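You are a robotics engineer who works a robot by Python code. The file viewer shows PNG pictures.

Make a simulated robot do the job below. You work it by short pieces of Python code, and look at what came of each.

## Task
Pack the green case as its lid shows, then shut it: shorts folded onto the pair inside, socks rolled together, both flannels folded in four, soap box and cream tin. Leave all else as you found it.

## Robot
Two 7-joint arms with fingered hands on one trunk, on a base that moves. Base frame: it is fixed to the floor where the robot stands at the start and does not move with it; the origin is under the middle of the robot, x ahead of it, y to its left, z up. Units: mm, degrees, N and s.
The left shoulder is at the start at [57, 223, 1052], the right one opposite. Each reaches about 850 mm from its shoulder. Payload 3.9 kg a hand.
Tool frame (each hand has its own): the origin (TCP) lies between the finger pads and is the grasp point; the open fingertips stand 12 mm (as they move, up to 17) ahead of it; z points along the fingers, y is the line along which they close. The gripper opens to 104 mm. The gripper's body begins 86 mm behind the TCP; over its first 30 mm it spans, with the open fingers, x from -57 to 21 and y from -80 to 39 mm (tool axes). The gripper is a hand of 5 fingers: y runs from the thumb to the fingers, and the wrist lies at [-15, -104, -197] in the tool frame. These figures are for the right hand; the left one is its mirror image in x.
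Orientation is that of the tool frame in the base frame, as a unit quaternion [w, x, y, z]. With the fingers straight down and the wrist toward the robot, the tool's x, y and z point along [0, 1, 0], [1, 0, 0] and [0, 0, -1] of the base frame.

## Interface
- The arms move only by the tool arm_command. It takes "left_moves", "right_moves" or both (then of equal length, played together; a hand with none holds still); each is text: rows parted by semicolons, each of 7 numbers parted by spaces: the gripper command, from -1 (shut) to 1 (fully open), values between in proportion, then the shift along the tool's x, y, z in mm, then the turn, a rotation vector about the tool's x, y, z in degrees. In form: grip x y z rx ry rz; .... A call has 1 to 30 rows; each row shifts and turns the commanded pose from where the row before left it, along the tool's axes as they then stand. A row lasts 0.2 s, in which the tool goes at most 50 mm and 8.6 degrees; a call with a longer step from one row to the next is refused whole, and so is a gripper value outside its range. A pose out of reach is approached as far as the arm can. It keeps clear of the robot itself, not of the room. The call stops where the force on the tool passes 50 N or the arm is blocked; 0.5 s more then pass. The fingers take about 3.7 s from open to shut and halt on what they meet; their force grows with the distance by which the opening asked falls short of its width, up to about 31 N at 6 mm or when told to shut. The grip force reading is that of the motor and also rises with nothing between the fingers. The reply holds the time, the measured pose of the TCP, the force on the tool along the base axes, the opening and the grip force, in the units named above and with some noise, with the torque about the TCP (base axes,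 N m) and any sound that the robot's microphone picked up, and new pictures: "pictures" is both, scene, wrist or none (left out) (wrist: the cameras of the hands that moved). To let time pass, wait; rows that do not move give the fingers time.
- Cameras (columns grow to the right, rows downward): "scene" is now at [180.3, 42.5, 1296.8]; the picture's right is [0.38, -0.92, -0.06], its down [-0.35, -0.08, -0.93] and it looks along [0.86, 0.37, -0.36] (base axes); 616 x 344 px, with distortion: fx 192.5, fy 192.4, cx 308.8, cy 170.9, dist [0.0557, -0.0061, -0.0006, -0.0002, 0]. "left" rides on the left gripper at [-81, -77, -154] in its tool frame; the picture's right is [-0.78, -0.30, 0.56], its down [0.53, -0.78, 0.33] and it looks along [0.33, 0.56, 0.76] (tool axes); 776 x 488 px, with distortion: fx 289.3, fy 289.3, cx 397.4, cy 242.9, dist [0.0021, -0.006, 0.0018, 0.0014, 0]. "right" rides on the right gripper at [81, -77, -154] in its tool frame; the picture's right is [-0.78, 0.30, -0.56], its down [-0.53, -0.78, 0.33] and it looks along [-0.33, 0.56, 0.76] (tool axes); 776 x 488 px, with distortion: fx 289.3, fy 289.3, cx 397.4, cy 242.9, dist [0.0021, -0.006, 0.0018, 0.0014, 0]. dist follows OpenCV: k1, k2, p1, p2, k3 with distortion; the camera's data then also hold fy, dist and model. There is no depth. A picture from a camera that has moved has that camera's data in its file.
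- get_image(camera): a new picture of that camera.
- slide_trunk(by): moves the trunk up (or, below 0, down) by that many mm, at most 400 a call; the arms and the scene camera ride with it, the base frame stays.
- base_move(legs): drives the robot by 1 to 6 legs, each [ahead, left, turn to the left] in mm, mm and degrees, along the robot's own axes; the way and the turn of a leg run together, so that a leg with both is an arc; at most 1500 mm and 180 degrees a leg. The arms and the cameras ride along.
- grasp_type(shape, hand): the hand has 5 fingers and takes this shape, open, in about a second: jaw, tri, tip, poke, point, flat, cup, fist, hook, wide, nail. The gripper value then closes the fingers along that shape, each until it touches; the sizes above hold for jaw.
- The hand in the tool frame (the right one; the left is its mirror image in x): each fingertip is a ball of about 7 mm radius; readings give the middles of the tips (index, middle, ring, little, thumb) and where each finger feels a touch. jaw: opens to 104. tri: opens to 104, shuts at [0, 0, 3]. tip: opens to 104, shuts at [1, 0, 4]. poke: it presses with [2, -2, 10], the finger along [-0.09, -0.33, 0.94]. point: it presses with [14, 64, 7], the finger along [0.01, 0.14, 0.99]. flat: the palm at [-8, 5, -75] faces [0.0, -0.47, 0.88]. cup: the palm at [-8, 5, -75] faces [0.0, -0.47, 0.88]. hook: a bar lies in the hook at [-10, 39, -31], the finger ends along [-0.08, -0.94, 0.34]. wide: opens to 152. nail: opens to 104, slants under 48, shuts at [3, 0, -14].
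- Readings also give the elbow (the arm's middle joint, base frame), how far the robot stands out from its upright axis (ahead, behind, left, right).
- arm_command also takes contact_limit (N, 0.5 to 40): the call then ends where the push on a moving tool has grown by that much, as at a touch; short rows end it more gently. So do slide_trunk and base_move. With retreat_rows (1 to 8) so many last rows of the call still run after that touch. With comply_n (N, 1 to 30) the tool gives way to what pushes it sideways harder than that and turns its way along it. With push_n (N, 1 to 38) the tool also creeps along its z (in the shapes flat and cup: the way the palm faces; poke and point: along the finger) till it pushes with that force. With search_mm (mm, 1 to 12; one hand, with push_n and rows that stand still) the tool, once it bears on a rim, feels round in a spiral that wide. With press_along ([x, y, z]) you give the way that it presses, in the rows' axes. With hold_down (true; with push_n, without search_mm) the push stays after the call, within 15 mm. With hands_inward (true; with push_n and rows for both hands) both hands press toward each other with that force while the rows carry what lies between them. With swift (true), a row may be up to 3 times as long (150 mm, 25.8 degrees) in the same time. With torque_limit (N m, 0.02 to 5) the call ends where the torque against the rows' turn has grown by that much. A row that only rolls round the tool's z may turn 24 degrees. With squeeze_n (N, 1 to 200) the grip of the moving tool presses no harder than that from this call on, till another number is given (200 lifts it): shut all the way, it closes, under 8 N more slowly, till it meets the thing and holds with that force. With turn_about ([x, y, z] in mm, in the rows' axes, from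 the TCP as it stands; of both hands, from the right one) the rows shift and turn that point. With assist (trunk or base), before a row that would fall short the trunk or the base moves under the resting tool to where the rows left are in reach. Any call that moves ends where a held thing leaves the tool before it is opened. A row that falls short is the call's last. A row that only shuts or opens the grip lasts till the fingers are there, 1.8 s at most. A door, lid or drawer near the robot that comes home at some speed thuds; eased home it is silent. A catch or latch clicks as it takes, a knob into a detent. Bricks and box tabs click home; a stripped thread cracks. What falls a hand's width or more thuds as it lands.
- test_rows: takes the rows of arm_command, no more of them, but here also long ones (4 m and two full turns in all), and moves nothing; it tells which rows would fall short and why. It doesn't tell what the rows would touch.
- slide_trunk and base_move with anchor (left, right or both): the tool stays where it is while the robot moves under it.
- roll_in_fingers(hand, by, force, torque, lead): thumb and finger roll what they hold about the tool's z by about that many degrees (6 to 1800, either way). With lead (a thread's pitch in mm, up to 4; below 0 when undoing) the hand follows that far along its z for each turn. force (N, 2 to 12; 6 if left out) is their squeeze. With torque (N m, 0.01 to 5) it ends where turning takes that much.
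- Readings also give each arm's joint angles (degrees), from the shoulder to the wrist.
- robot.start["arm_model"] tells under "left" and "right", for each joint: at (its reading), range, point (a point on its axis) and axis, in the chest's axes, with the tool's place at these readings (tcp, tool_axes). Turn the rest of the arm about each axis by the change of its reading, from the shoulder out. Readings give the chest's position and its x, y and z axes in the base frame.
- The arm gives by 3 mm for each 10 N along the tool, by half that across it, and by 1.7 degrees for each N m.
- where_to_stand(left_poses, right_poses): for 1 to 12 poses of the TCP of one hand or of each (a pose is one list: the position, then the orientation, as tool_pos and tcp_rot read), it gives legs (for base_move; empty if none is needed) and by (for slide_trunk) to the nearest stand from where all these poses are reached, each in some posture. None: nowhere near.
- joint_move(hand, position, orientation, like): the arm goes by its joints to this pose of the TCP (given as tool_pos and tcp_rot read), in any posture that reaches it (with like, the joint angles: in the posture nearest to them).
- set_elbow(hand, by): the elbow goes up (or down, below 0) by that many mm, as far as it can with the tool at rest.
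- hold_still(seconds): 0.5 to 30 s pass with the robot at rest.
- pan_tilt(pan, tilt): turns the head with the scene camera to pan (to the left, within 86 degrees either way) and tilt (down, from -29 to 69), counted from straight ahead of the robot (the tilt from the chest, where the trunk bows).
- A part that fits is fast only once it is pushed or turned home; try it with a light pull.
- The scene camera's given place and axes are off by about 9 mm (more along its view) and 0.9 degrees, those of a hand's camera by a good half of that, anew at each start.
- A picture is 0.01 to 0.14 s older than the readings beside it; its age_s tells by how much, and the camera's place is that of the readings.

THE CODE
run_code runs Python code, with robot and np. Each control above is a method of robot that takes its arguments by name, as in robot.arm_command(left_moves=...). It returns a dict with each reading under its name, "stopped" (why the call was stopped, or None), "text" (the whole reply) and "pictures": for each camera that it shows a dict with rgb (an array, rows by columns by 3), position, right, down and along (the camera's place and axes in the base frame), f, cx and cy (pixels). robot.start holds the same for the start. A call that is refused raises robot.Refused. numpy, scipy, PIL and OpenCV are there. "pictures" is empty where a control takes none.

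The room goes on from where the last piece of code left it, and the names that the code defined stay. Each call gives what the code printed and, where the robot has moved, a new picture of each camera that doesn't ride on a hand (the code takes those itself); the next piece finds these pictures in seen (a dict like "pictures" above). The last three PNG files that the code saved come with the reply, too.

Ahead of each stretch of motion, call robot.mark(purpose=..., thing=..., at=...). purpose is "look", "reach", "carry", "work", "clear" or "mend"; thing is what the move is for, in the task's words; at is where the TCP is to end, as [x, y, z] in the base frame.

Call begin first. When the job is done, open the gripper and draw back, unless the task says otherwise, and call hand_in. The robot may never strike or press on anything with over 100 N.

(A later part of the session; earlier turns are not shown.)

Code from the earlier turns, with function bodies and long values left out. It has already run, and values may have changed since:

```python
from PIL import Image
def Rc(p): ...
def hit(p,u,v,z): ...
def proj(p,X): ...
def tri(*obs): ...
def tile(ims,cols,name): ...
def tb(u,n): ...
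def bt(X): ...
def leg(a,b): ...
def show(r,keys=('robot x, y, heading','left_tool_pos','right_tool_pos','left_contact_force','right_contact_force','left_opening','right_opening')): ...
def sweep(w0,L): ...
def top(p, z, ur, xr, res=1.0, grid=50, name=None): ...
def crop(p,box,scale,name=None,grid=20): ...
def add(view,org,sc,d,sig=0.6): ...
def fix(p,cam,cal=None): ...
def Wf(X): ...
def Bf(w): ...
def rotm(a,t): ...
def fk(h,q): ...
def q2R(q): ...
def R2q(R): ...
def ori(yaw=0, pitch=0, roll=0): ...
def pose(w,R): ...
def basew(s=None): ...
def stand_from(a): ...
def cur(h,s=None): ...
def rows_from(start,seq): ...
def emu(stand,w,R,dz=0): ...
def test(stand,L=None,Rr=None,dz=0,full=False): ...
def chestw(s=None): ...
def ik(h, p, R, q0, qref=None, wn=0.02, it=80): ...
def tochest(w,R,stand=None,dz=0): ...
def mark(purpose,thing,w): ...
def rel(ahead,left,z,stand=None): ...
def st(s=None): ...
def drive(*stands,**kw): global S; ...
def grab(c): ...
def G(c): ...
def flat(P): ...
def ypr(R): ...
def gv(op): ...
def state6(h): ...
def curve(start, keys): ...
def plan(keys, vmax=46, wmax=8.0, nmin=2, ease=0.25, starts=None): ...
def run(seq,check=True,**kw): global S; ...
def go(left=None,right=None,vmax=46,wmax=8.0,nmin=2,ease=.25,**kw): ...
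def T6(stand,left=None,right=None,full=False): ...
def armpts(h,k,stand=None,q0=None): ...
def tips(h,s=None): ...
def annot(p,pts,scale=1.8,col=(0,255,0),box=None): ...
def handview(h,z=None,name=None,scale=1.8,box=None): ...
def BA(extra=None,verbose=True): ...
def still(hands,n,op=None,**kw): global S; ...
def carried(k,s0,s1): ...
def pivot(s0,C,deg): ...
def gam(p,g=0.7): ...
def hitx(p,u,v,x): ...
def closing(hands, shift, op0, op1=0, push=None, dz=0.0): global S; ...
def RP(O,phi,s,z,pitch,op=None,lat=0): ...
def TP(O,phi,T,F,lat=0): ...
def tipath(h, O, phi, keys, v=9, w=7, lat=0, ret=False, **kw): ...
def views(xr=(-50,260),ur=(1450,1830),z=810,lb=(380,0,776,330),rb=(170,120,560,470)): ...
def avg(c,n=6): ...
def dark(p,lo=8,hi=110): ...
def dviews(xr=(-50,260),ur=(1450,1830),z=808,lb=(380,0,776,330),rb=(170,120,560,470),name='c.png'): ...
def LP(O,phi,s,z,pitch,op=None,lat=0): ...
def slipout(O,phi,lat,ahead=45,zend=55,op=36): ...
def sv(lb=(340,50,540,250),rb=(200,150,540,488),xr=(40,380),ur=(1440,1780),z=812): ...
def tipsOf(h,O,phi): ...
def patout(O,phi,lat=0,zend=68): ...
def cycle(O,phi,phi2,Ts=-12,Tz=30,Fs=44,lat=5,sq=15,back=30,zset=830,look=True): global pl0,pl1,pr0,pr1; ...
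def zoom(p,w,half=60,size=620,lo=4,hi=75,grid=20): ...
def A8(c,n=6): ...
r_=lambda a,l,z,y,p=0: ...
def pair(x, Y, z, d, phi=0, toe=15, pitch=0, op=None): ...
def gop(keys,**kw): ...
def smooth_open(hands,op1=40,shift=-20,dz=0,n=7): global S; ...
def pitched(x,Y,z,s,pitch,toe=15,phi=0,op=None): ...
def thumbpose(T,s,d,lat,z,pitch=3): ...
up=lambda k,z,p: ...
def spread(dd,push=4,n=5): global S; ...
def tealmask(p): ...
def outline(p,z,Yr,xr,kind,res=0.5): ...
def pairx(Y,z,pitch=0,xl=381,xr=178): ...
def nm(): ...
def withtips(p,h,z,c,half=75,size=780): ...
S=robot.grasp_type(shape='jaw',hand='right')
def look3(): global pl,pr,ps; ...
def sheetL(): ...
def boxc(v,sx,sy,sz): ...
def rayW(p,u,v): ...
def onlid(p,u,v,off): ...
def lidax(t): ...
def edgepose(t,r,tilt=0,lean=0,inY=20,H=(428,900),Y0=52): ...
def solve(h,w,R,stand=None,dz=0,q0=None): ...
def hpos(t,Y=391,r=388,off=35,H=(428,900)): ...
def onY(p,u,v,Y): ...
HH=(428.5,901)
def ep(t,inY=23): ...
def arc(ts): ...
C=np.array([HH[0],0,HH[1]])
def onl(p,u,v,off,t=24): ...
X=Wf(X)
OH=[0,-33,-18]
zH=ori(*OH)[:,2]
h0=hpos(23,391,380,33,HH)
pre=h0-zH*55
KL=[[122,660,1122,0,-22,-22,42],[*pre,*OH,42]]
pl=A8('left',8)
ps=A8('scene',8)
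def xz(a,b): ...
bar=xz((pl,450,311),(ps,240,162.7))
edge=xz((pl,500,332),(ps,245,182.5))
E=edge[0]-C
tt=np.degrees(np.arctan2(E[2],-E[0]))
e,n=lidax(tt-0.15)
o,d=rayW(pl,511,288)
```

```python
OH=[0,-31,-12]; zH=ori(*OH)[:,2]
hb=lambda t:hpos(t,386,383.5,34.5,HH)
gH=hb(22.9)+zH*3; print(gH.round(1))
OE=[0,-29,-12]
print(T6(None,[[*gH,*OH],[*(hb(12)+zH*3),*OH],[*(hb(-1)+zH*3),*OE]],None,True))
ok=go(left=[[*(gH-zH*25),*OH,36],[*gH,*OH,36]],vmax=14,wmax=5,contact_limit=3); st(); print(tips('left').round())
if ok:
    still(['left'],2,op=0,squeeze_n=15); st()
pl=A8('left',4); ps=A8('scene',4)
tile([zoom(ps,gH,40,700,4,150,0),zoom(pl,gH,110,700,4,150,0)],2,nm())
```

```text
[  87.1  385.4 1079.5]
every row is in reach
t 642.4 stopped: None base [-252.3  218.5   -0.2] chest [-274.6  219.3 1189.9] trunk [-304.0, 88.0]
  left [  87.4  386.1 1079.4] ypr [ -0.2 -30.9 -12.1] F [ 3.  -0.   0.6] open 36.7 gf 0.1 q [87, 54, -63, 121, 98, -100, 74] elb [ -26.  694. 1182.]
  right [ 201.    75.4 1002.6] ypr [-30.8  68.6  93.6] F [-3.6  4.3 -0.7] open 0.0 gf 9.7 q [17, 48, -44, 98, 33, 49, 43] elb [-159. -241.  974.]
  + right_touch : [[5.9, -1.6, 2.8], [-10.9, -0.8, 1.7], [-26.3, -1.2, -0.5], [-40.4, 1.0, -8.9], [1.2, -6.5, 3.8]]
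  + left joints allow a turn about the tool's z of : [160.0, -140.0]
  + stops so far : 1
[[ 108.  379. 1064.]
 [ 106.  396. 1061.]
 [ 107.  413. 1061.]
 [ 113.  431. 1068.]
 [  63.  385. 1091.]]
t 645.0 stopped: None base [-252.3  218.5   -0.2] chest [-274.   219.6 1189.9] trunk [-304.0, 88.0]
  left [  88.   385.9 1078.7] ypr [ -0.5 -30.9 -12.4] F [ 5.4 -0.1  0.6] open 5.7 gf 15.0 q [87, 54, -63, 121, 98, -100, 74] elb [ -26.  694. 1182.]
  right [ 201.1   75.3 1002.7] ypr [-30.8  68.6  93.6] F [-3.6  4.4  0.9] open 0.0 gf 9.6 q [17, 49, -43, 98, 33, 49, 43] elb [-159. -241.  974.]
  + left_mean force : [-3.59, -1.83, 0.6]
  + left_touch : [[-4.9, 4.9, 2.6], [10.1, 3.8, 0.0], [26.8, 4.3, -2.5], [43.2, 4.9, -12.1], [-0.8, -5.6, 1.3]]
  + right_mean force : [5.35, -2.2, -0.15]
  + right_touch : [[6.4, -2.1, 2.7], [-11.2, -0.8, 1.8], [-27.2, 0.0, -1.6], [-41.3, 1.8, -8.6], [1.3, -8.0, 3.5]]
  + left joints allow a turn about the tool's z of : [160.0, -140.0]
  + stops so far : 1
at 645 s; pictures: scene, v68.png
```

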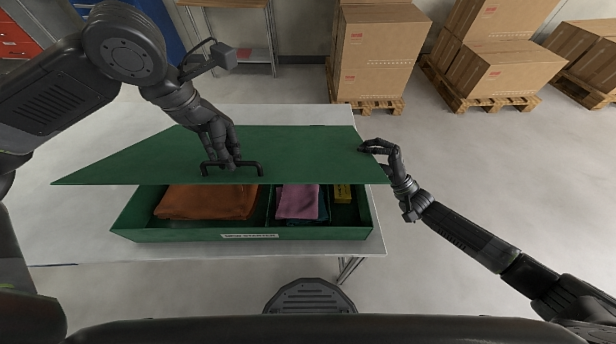

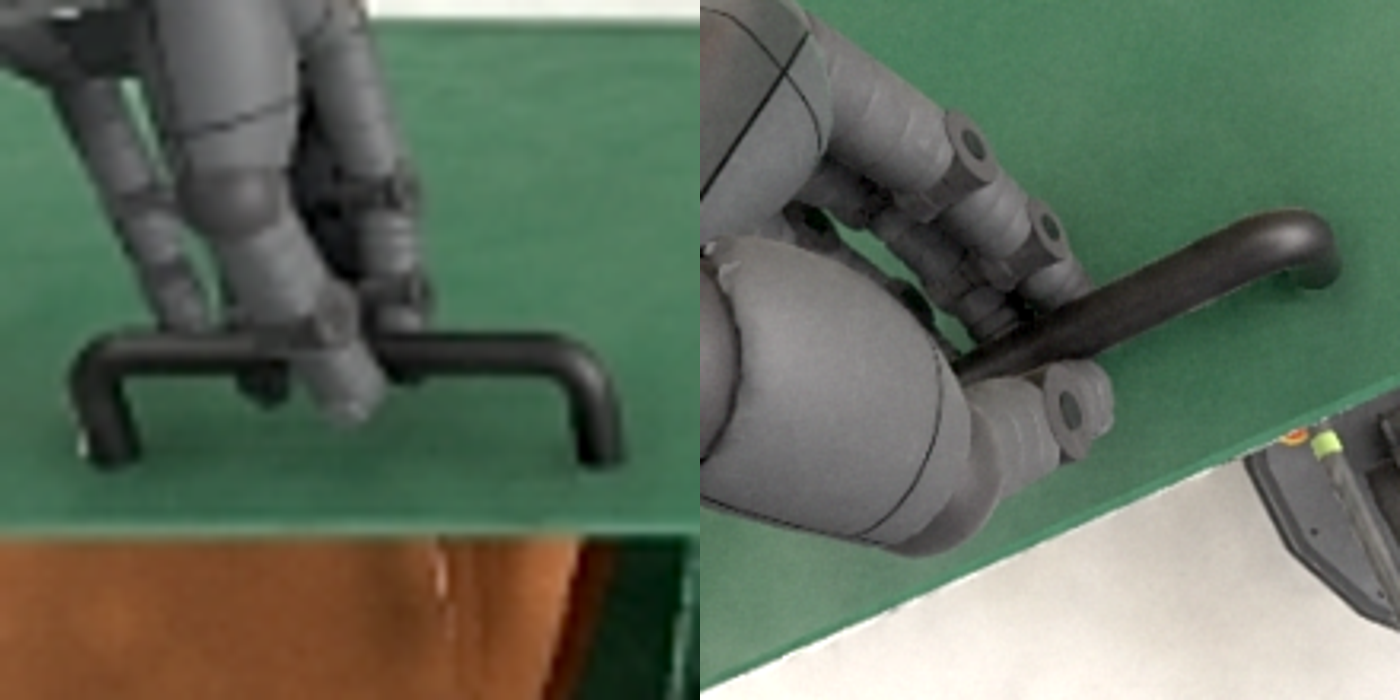

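```python
w0,R0=cur('right'); mark('clear','lid of the green case',w0+[-10,-90,0])
g=gv(34)
seq=[(w0,R0,g)]*3+[(w0+[0,-d,0],R0,g) for d in (4,14,32,55,75,86,90)]
seq=[(w+np.array([-10,0,0])*max(0,(w0[1]-w[1]-30)/60),R,g_) for w,R,g_ in seq]
ok=run({'right':seq}); st(); print(S.get('sound'))
```

```text
t 650.5 stopped: None base [-252.3  218.5   -0.2] chest [-273.3  219.1 1189.9] trunk [-304.0, 87.0]
  left [  88.1  385.7 1078.6] ypr [ -0.4 -31.  -12.3] F [4.2 2.6 0.4] open 5.4 gf 15.3 q [87, 54, -63, 121, 98, -100, 74] elb [ -26.  695. 1182.]
  right [ 191.7  -14.7 1002.8] ypr [-30.6  68.5  93.3] F [0.4 0.9 1.4] open 33.8 gf 0.0 q [14, 59, -41, 93, 34, 60, 51] elb [-181. -278. 1015.]
  + left_touch : [[-5.0, 4.9, 2.0], [9.5, 4.3, 0.8], [26.1, 3.8, -3.0], [42.9, 5.3, -12.5], [-0.4, -6.3, 0.8]]
  + right joints allow a turn about the tool's z of : [100.0, -240.0]
  + stops so far : 1
None
at 651 s; pictures: scene
```

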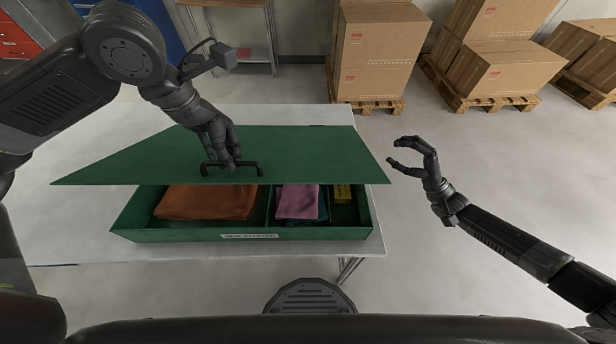

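```python
wl,Rl=cur('left'); v=wl-C; rr=np.hypot(v[0],v[2]); a0=np.degrees(np.arctan2(v[2],-v[0])); print(rr,a0)
def lp(t):
    a=np.radians(a0-22.9+t); f=np.clip((22.9-t)/22.9,0,1)
    return np.array([C[0]-rr*np.cos(a),wl[1],C[2]+rr*np.sin(a)]),ori(-0.4,-31+7*f,-12.3)
ts=[22.3,21,19,16.5,14,11.5,9,6.8,5,3.7,3]
te=[2.5,2,1.5,1,0.6,0.2,-0.2,-0.6,-1.0]
print(robot.test_rows(left_moves=rows_from(cur('left'),[(*lp(t),-1) for t in ts+te]))['text'][:250])
mark('work','lid of the green case',lp(0)[0])
ok=run({'left':[(*lp(t),-1.0) for t in ts]},squeeze_n=24); st(); print(S.get('sound'))
if ok:
    ok=run({'left':[(*lp(t),-1.0) for t in te]},contact_limit=6); st(); print(S['text'][-900:])
pl=A8('left',4); ps=A8('scene',6); pr=A8('right',4)
tile([Image.fromarray(dark(pl,4,200)['rgb']),Image.fromarray(dark(pr,4,220)['rgb']),crop(dark(ps,4,150),(100,190,400,260),3,grid=0)],2,nm())
```

```text
383.9580865975193 27.551808626462115
every row is in reach
left fingertips at the last pose, as now bent (base frame): [[1207.0, 306.0, 920.0], [1216.0, 294.0, 917.0], [1225.0, 280.0, 917.0], [1228.0, 260.0, 924.0], [1225.0, 310.0, 928.0]]
t 653.2 stopped: None base [-252.3  218.5   -0.2] chest [-275.8  218.6 1189.9] trunk [-304.0, 87.0]
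  left [ 43.2 386.2 953.1] ypr [  0.2 -24.9 -11.6] F [-4.8  0.3  0.7] open 0.3 gf 24.4 q [70, 62, -70, 138, 74, -85, 80] elb [ -75.  723. 1132.]
  right [ 189.4  -15.  1003.7] ypr [-30.8  68.5  93.5] F [0.5 0.7 1.5] open 33.8 gf 0.0 q [14, 59, -41, 93, 34, 60, 51] elb [-181. -278. 1015.]
  + left_touch : [[-8.3, 5.6, -4.5], None, None, [40.0, 7.9, -16.7], [-1.0, -2.8, -6.9]]
  + left joints allow a turn about the tool's z of : [240.0, -100.0]
  + stops so far : 1
None
t 655.4 stopped: None base [-252.3  218.5   -0.2] chest [-275.7  217.9 1189.9] trunk [-304.0, 87.0]
  left [ 45.1 383.4 925.6] ypr [ -0.9 -24.1 -12.6] F [-4.4 -1.6  0.4] open 0.0 gf 24.1 q [65, 62, -72, 137, 68, -81, 78] elb [ -81.  723. 1121.]
  right [ 189.5  -15.6 1003.4] ypr [-30.8  68.5  93.5] F [0.4 1.  1.6] open 33.8 gf 0.0 q [14, 59, -41, 93, 34, 60, 51] elb [-181. -278. 1015.]
  + left_touch : [[-6.9, 4.8, -3.1], None, None, None, [-2.1, -3.2, -5.6]]
  + left joints allow a turn about the tool's z of : [240.0, -100.0]
  + stops so far : 1
[65.4, 62.5, -72.2, 137.2, 68.4, -80.8, 78.1]
left_elbow: [1487.0, 68.0, 1121.0]
right_tool_pos: [898.5, 590.7, 1003.4]
right_tcp_rot: [0.702, 0.688, -0.126, 0.137]
right_contact_force: [0.1, -1.1, 1.6]
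right_wrist_torque: [0.14, -0.03, -0.01]
right_opening: 33.8
right_gripper_force: 0.0
right_shape: jaw
right_fingertips: [[5.8, 24.4, 3.4], [-10.6, 24.2, 4.2], [-26.6, 24.1, 0.3], [-41.7, 27.1, -12.2], [0.0, -25.1, 2.5]]
right_joint angles: [13.7, 58.6, -40.6, 93.3, 34.4, 60.0, 50.8]
right_elbow: [1101.0, 997.0, 1015.0]
left joints allow a turn about the tool's z of: [240.0, -100.0]
trunk travel left (down, up): [-304.0, 87.0]
robot x, y, heading: [1398.5, 593.6, -151.9]
stands out: [490.0, 370.0, 570.0, 570.0]
chest position: [1418.8, 605.2, 1189.9]
chest axes: [[-0.8801, -0.4739, -0.0278], [0.474, -0.8805, 0.0007], [-0.0248, -0.0126, 0.9996]]
head pan, tilt: [-0.1, 50.1]
stops so far: 1
at 655 s; pictures: scene, v69.png
```

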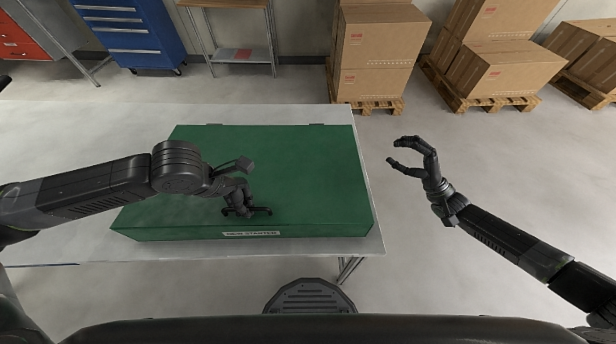

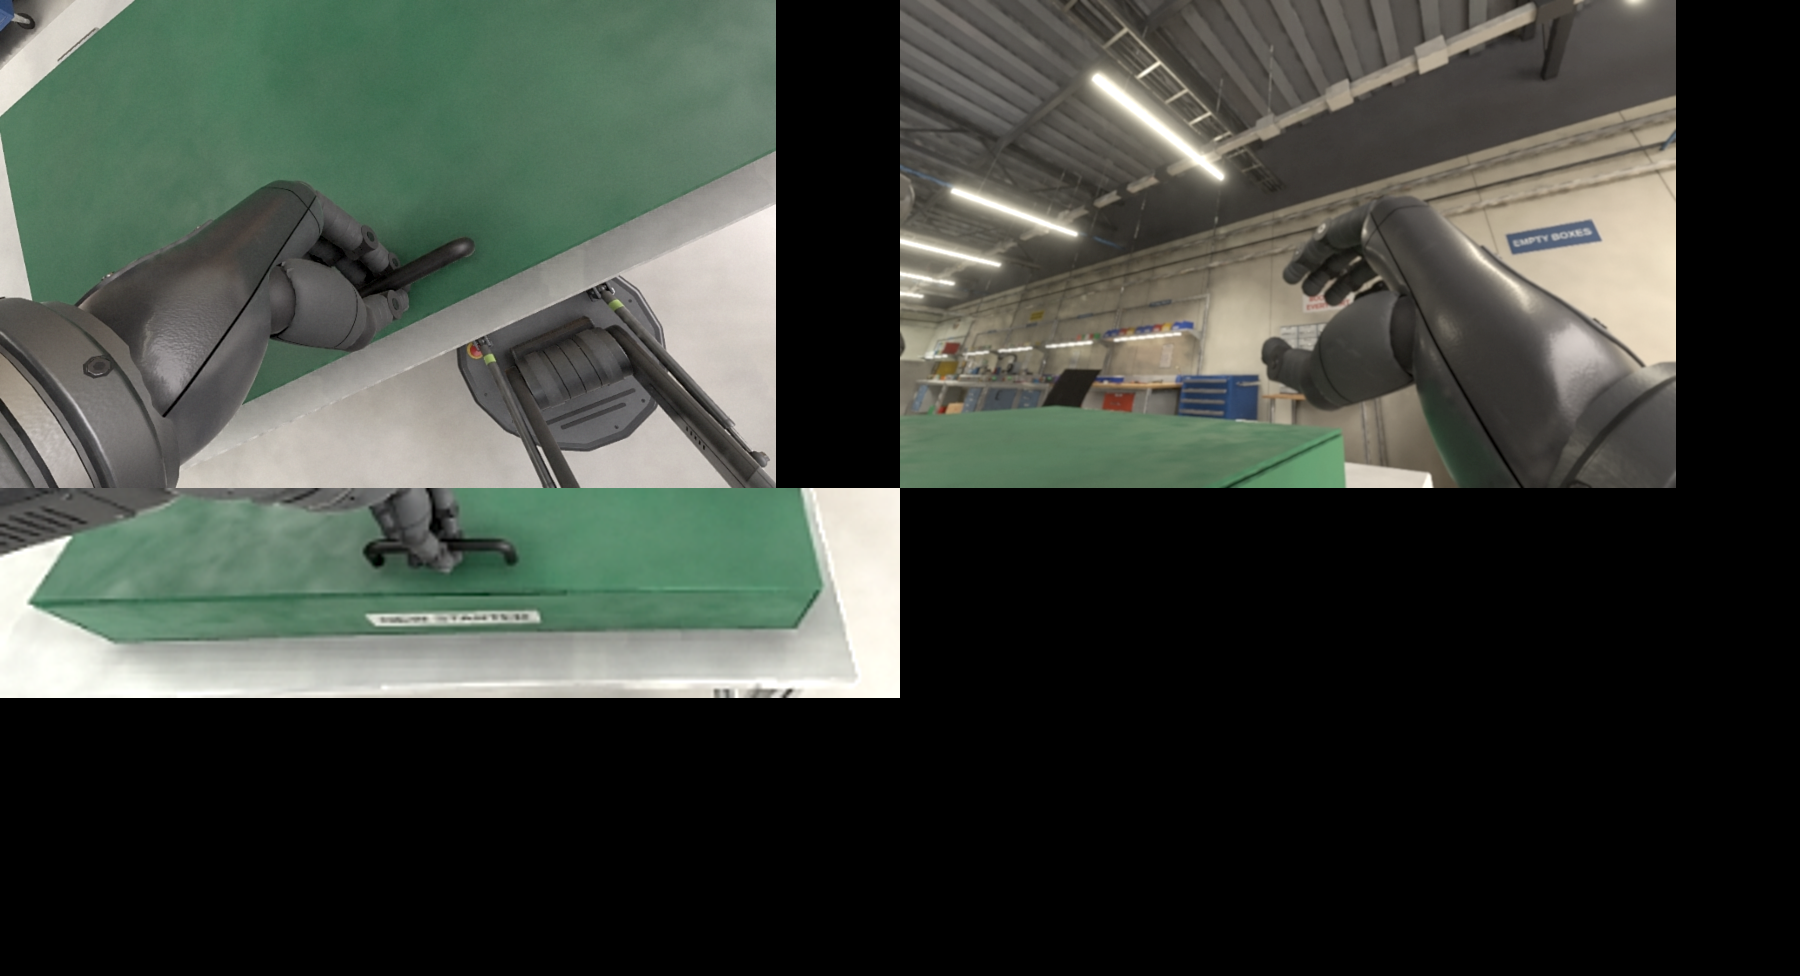

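```python
print(S['text'][:700]); print(tips('left').round(1))
w1,R1=cur('left')
ok=run({'left':[(w1+[0,0,-d],R1,-1.0) for d in (1.5,3,4.5,6,7.5,9,10.5,12)]},contact_limit=10); st(); print(S['text'][:400]); print(tips('left').round(1))
pl=A8('left',4); ps=A8('scene',10); pr=A8('right',8)
tile([crop(dark(pr,4,220),(280,400,480,488),6,grid=0),crop(dark(ps,4,150),(100,195,400,255),5,grid=0)],1,nm())
```

```text
clock: 655.4
left_tool_pos: [1214.6, 307.5, 925.6]
left_tcp_rot: [-0.233, 0.842, -0.486, 0.016]
left_contact_force: [3.1, 3.5, 0.4]
left_wrist_torque: [0.18, -0.24, -0.11]
left_opening: 0.0
left_gripper_force: 24.1
left_shape: jaw
left_fingertips: [[-5.4, 4.8, 3.8], [10.4, -1.0, -0.1], [27.3, 0.6, -2.3], [42.9, 11.4, -12.7], [-0.5, -4.2, 1.2]]
left_touch: [[-6.9, 4.8, -3.1], -, -, -, [-2.1, -3.2, -5.6]]
left_joint angles: [65.4, 62.5, -72.2, 137.2, 68.4, -80.8, 78.1]
left_elbow: [1487.0, 68.0, 1121.0]
right_tool_pos: [898.5, 590.7, 1003.4]
right_tcp_rot: [0.702, 0.688, -0.126, 0.137]
right_contact_force: [0.1, -1.1, 1.6]
right_wrist_torque: [0.14, -0.03, -0.01]
right_opening: 33.8
right_grip
[[ 48.4 377.3 921.3]
 [ 43.5 393.6 924. ]
 [ 44.6 410.6 922. ]
 [ 57.5 427.9 923.7]
 [ 40.8 382.8 926.3]]
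STOPPED stopped in row 8 (left hand): the force on the tool changed by as much as was asked; the commanded pose now lies on the row's line, as far along as the tool got
t 657.8 stopped: stopped in row 8 (left hand): the force on the tool changed by as much as was asked; the commanded pose now lies on the row's line, as far along as the tool got base [-252.2  218.4   -0.2] chest [-275.7  218.1 1189.9] trunk [-304.0, 87.0]
  left [ 43.8 382.9 918.6] ypr [ -1.2 -23.6 -12.9] F [-2.6 -0.1  4.4] open 0.0 gf 24.3 q [64, 63, -73, 138, 66, -80, 78] elb [ -84.  725. 1117.]
  right [ 189.6  -15.5 1003.5] ypr [-30.8  68.5  93.5] F [0.7 0.7 1.6] open 33.8 gf 0.1 q [14, 59, -41, 93, 34, 60, 51] elb [-181. -278. 1015.]
  + left_touch : [[-8.5, 6.4, -14.7], None, None, None, [0.0, -5.0, -18.9]]
  + left joints allow a turn about the tool's z of : [240.0, -100.0]
  + stops so far : 1
  + stopped in row 8 (left hand) : the force on the tool changed by as much as was asked; the commanded pose now lies on the row's line, as far along as the tool got
clock: 657.8
left_tool_pos: [1215.5, 308.6, 918.6]
left_tcp_rot: [-0.231, 0.842, -0.488, 0.012]
left_contact_force: [2.2, 1.3, 4.4]
left_wrist_torque: [0.11, -0.22, -0.1]
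left_opening: 0.0
left_gripper_force: 24.3
left_shape: jaw
left_fingertips: [[-5.8, 3.6, 4.1], [10.4, -1.0, -0.1], [27.3, 0.6, -2.3], [42.9, 11.4, -12.7], [0.3, -1.7, 0.1]]
left_touch: [[-8.5, 6.4, -14.7], -, -, -, [0.0, -5.0, -1
[[ 45.9 376.3 914.7]
 [ 42.2 393.1 917. ]
 [ 43.3 410.  914.8]
 [ 56.3 427.3 916.6]
 [ 42.2 383.2 919.1]]
at 658 s; pictures: scene, v70.png
```

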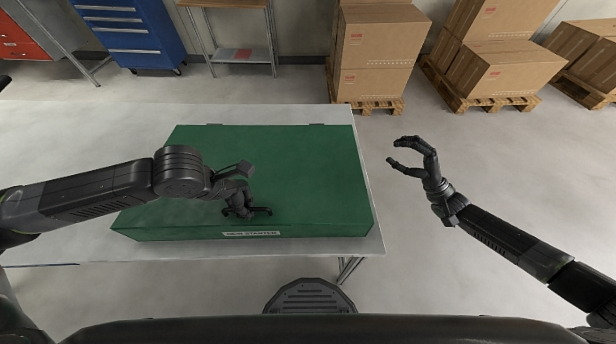

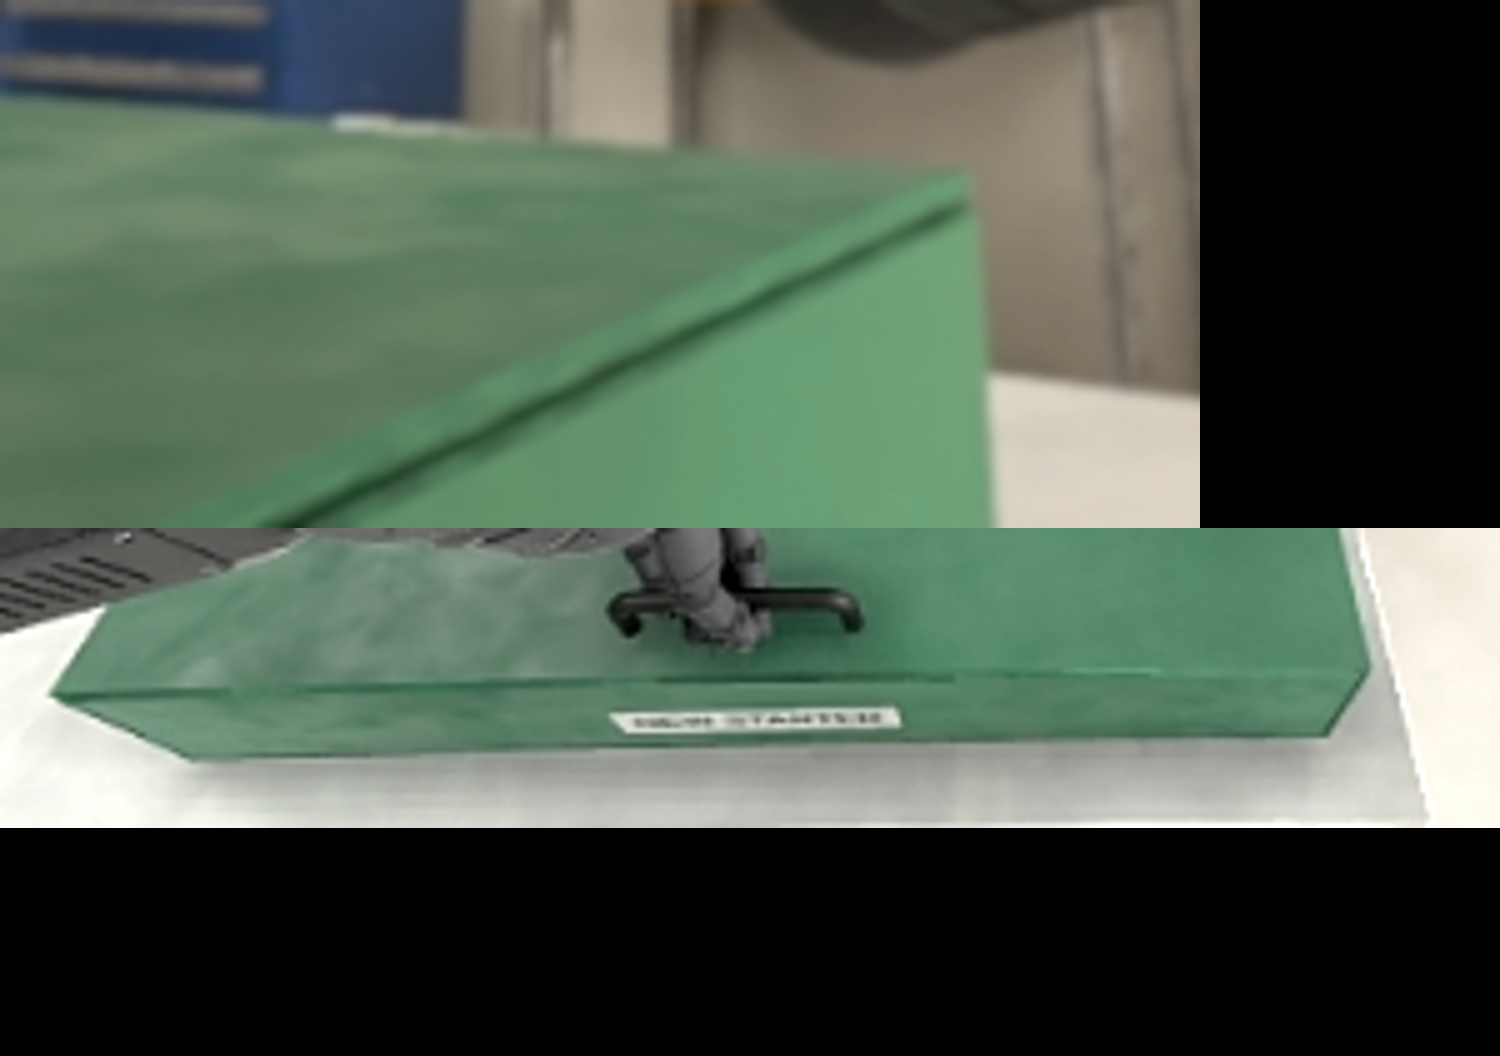

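```python
print([l for l in S['text'].split('\n') if 'sound' in l.lower() or 'hear' in l.lower()])
w1,R1=cur('left'); g=gv(36)
mark('clear','lid of the green case',[110,560,1090])
seq=[(w1,R1,g)]*2+[(w1+[0,0,d],R1,g) for d in (1.5,3,4.5,6)]
ok=run({'left':seq}); st()
if ok:
    s1=state6('left'); z1=R1[:,2]; p1=s1[:3]-z1*45
    sR=state6('right')
    KL=[[*p1,*s1[3:],44],[110,560,1090,0,-18,-18,60]]
    wR,RR=cur('right'); P=plan({'left':KL},34,6); n=len(P['left']); f=(1-np.cos(np.pi*np.arange(1,n+1)/n))/2
    P['right']=[(wR+np.array([10,-90,30])*a,RR,gv(60)) for a in f]
    ok=run(P); st()
ps=A8('scene',10); pl=A8('left',6); pr=A8('right',6)
tile([Image.fromarray(dark(pl,4,200)['rgb']),Image.fromarray(dark(pr,4,220)['rgb']),crop(dark(ps,4,170),(90,100,400,265),3,grid=0)],2,nm())
```

```text
[]
t 661.8 stopped: None base [-252.2  218.4   -0.2] chest [-276.3  217.3 1189.9] trunk [-304.0, 87.0]
  left [ 45.9 382.7 929.1] ypr [ -0.9 -23.2 -12.3] F [-1.9 -1.4 16.6] open 38.1 gf 0.1 q [66, 62, -72, 138, 68, -81, 79] elb [ -81.  723. 1121.]
  right [ 189.2  -16.3 1003.6] ypr [-31.1  68.5  93.7] F [0.6 0.9 1.7] open 33.8 gf 0.1 q [14, 59, -41, 93, 34, 60, 51] elb [-181. -278. 1015.]
  + left_touch : [None, [13.6, 24.4, 12.4], [32.4, 24.9, 8.5], None, None]
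  + left joints allow a turn about the tool's z of : [240.0, -100.0]
  + stops so far : 1
t 665.0 stopped: None base [-252.3  218.5   -0.2] chest [-274.6  218.6 1189.9] trunk [-304.0, 87.0]
  left [ 113.2  562.9 1080.5] ypr [ -0.1 -18.9 -18.3] F [2.2 0.5 0.3] open 59.1 gf 0.0 q [76, 84, -54, 114, 100, -85, 39] elb [-182.  766. 1186.]
  right [ 201.  -104.  1032.5] ypr [-30.8  68.5  93.5] F [0.3 0.8 1.8] open 58.6 gf 0.0 q [16, 66, -38, 85, 35, 68, 62] elb [-184. -298. 1052.]
  + left joints allow a turn about the tool's z of : [120.0, -130.0]
  + right joints allow a turn about the tool's z of : [100.0, -240.0]
  + stops so far : 1
at 665 s; pictures: scene, v71.png
```

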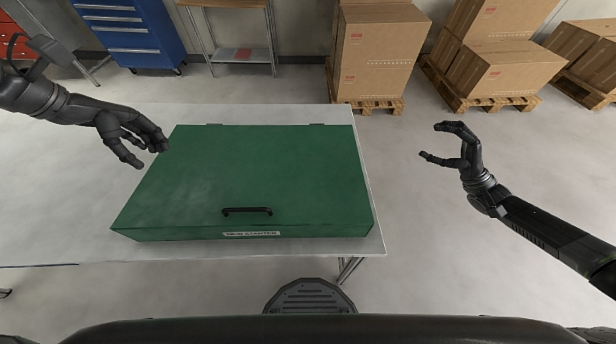

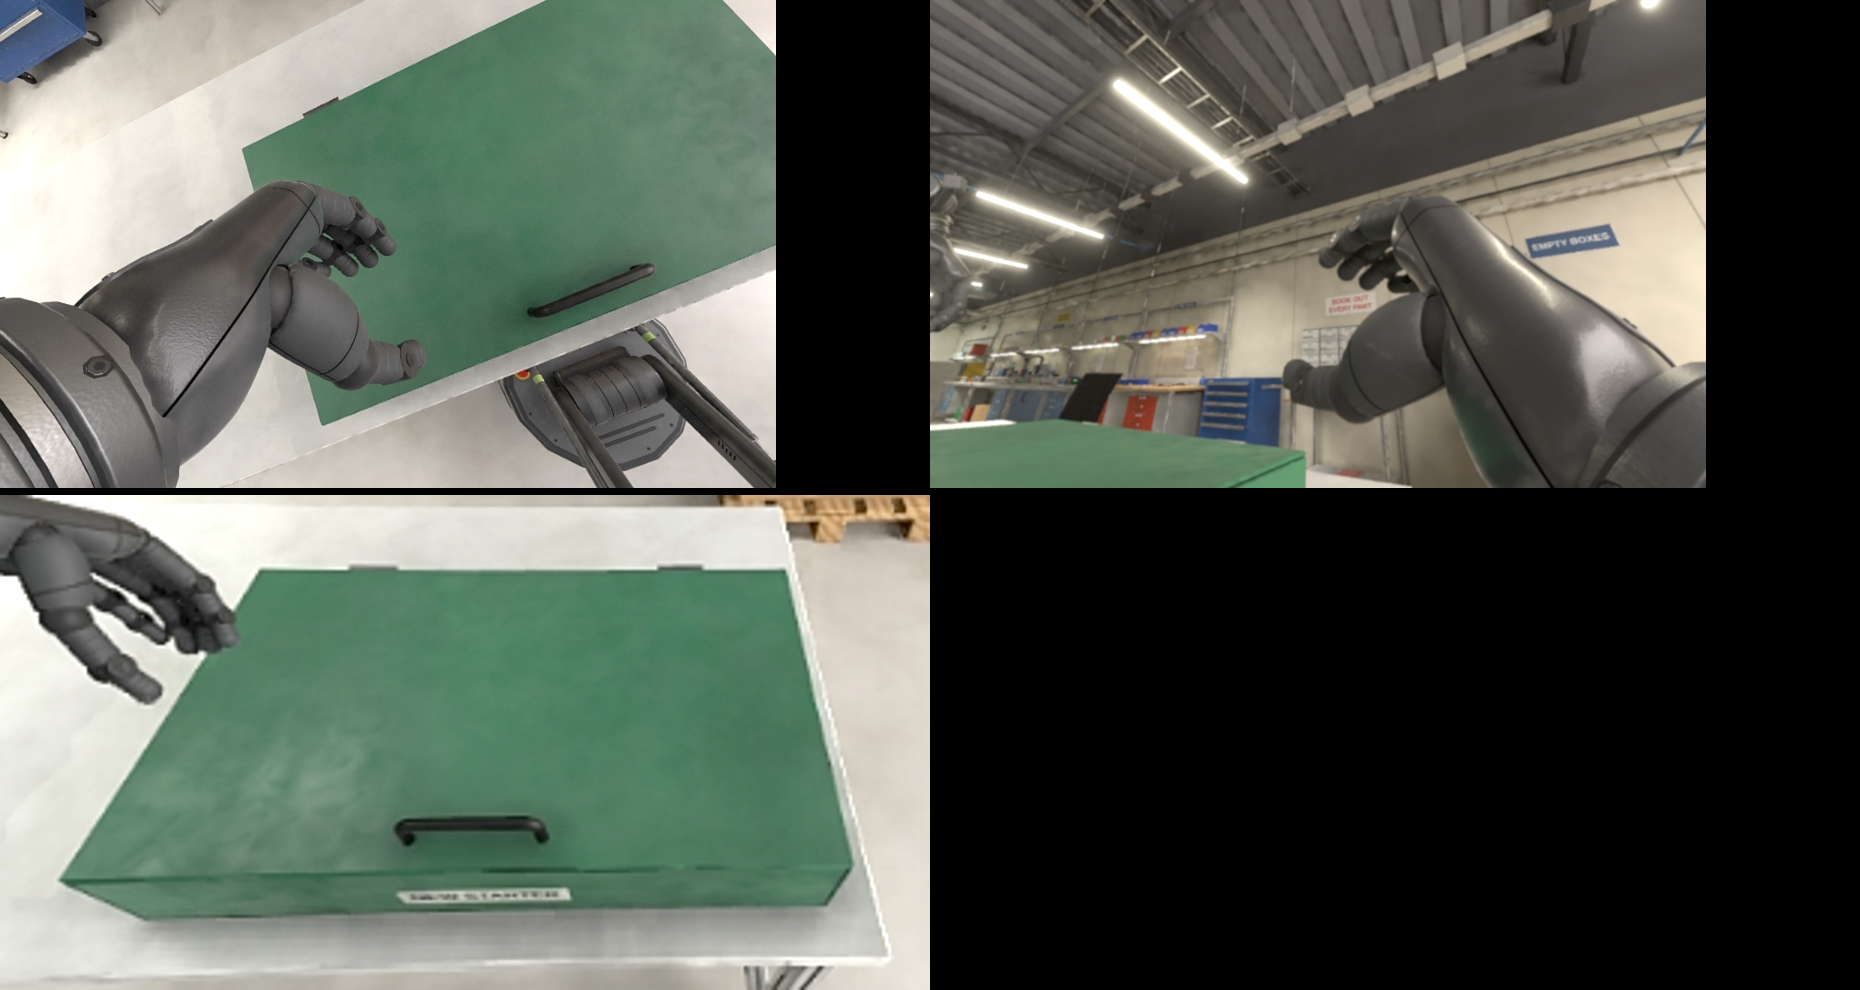

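```python
for n,o in dict(rearleft=((pl,242.5,149.5),(ps,176.3,124.7)),frontleft=((pl,323,425),(ps,110,228.2)),rearright=((pr,375,451),(ps,352,125))).items():
    X,e=tri(*o); print(n,Wf(X).round(1),e.round(1))
print('frontright',Wf(hit(ps,374,222.3,903)).round())
tile([crop(dark(ps,4,150),(100,212,190,246),9,grid=0),crop(dark(ps,4,150),(300,208,390,242),9,grid=0)],2,nm())
```

```text
rearleft [431.2 731.3 898.8] [0. 0.]
frontleft [ 21.3 725.9 902.3] [0.7 0.7]
rearright [427.1  49.6 905.9] [2. 2.]
frontright [ 28.  49. 903.]
at 665 s; pictures: v72.png
```

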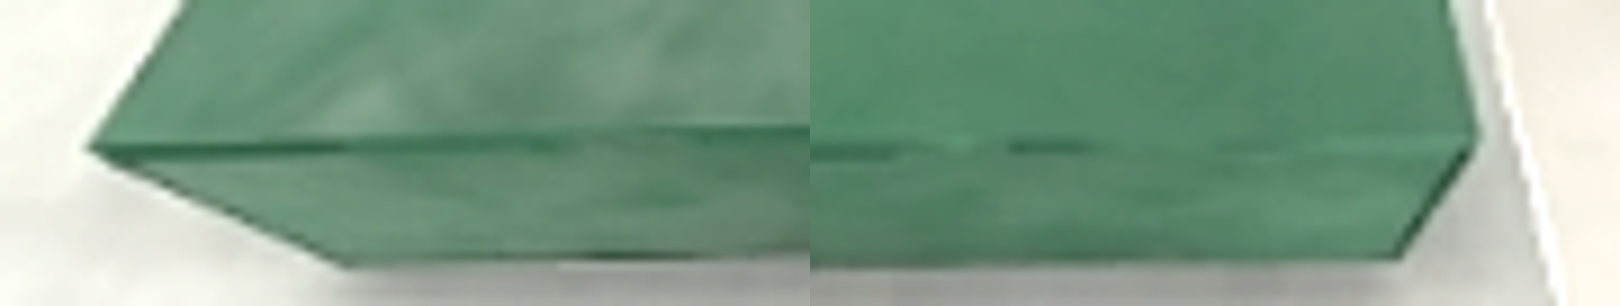

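Request:
hand_in()

```text
Handed in.
```

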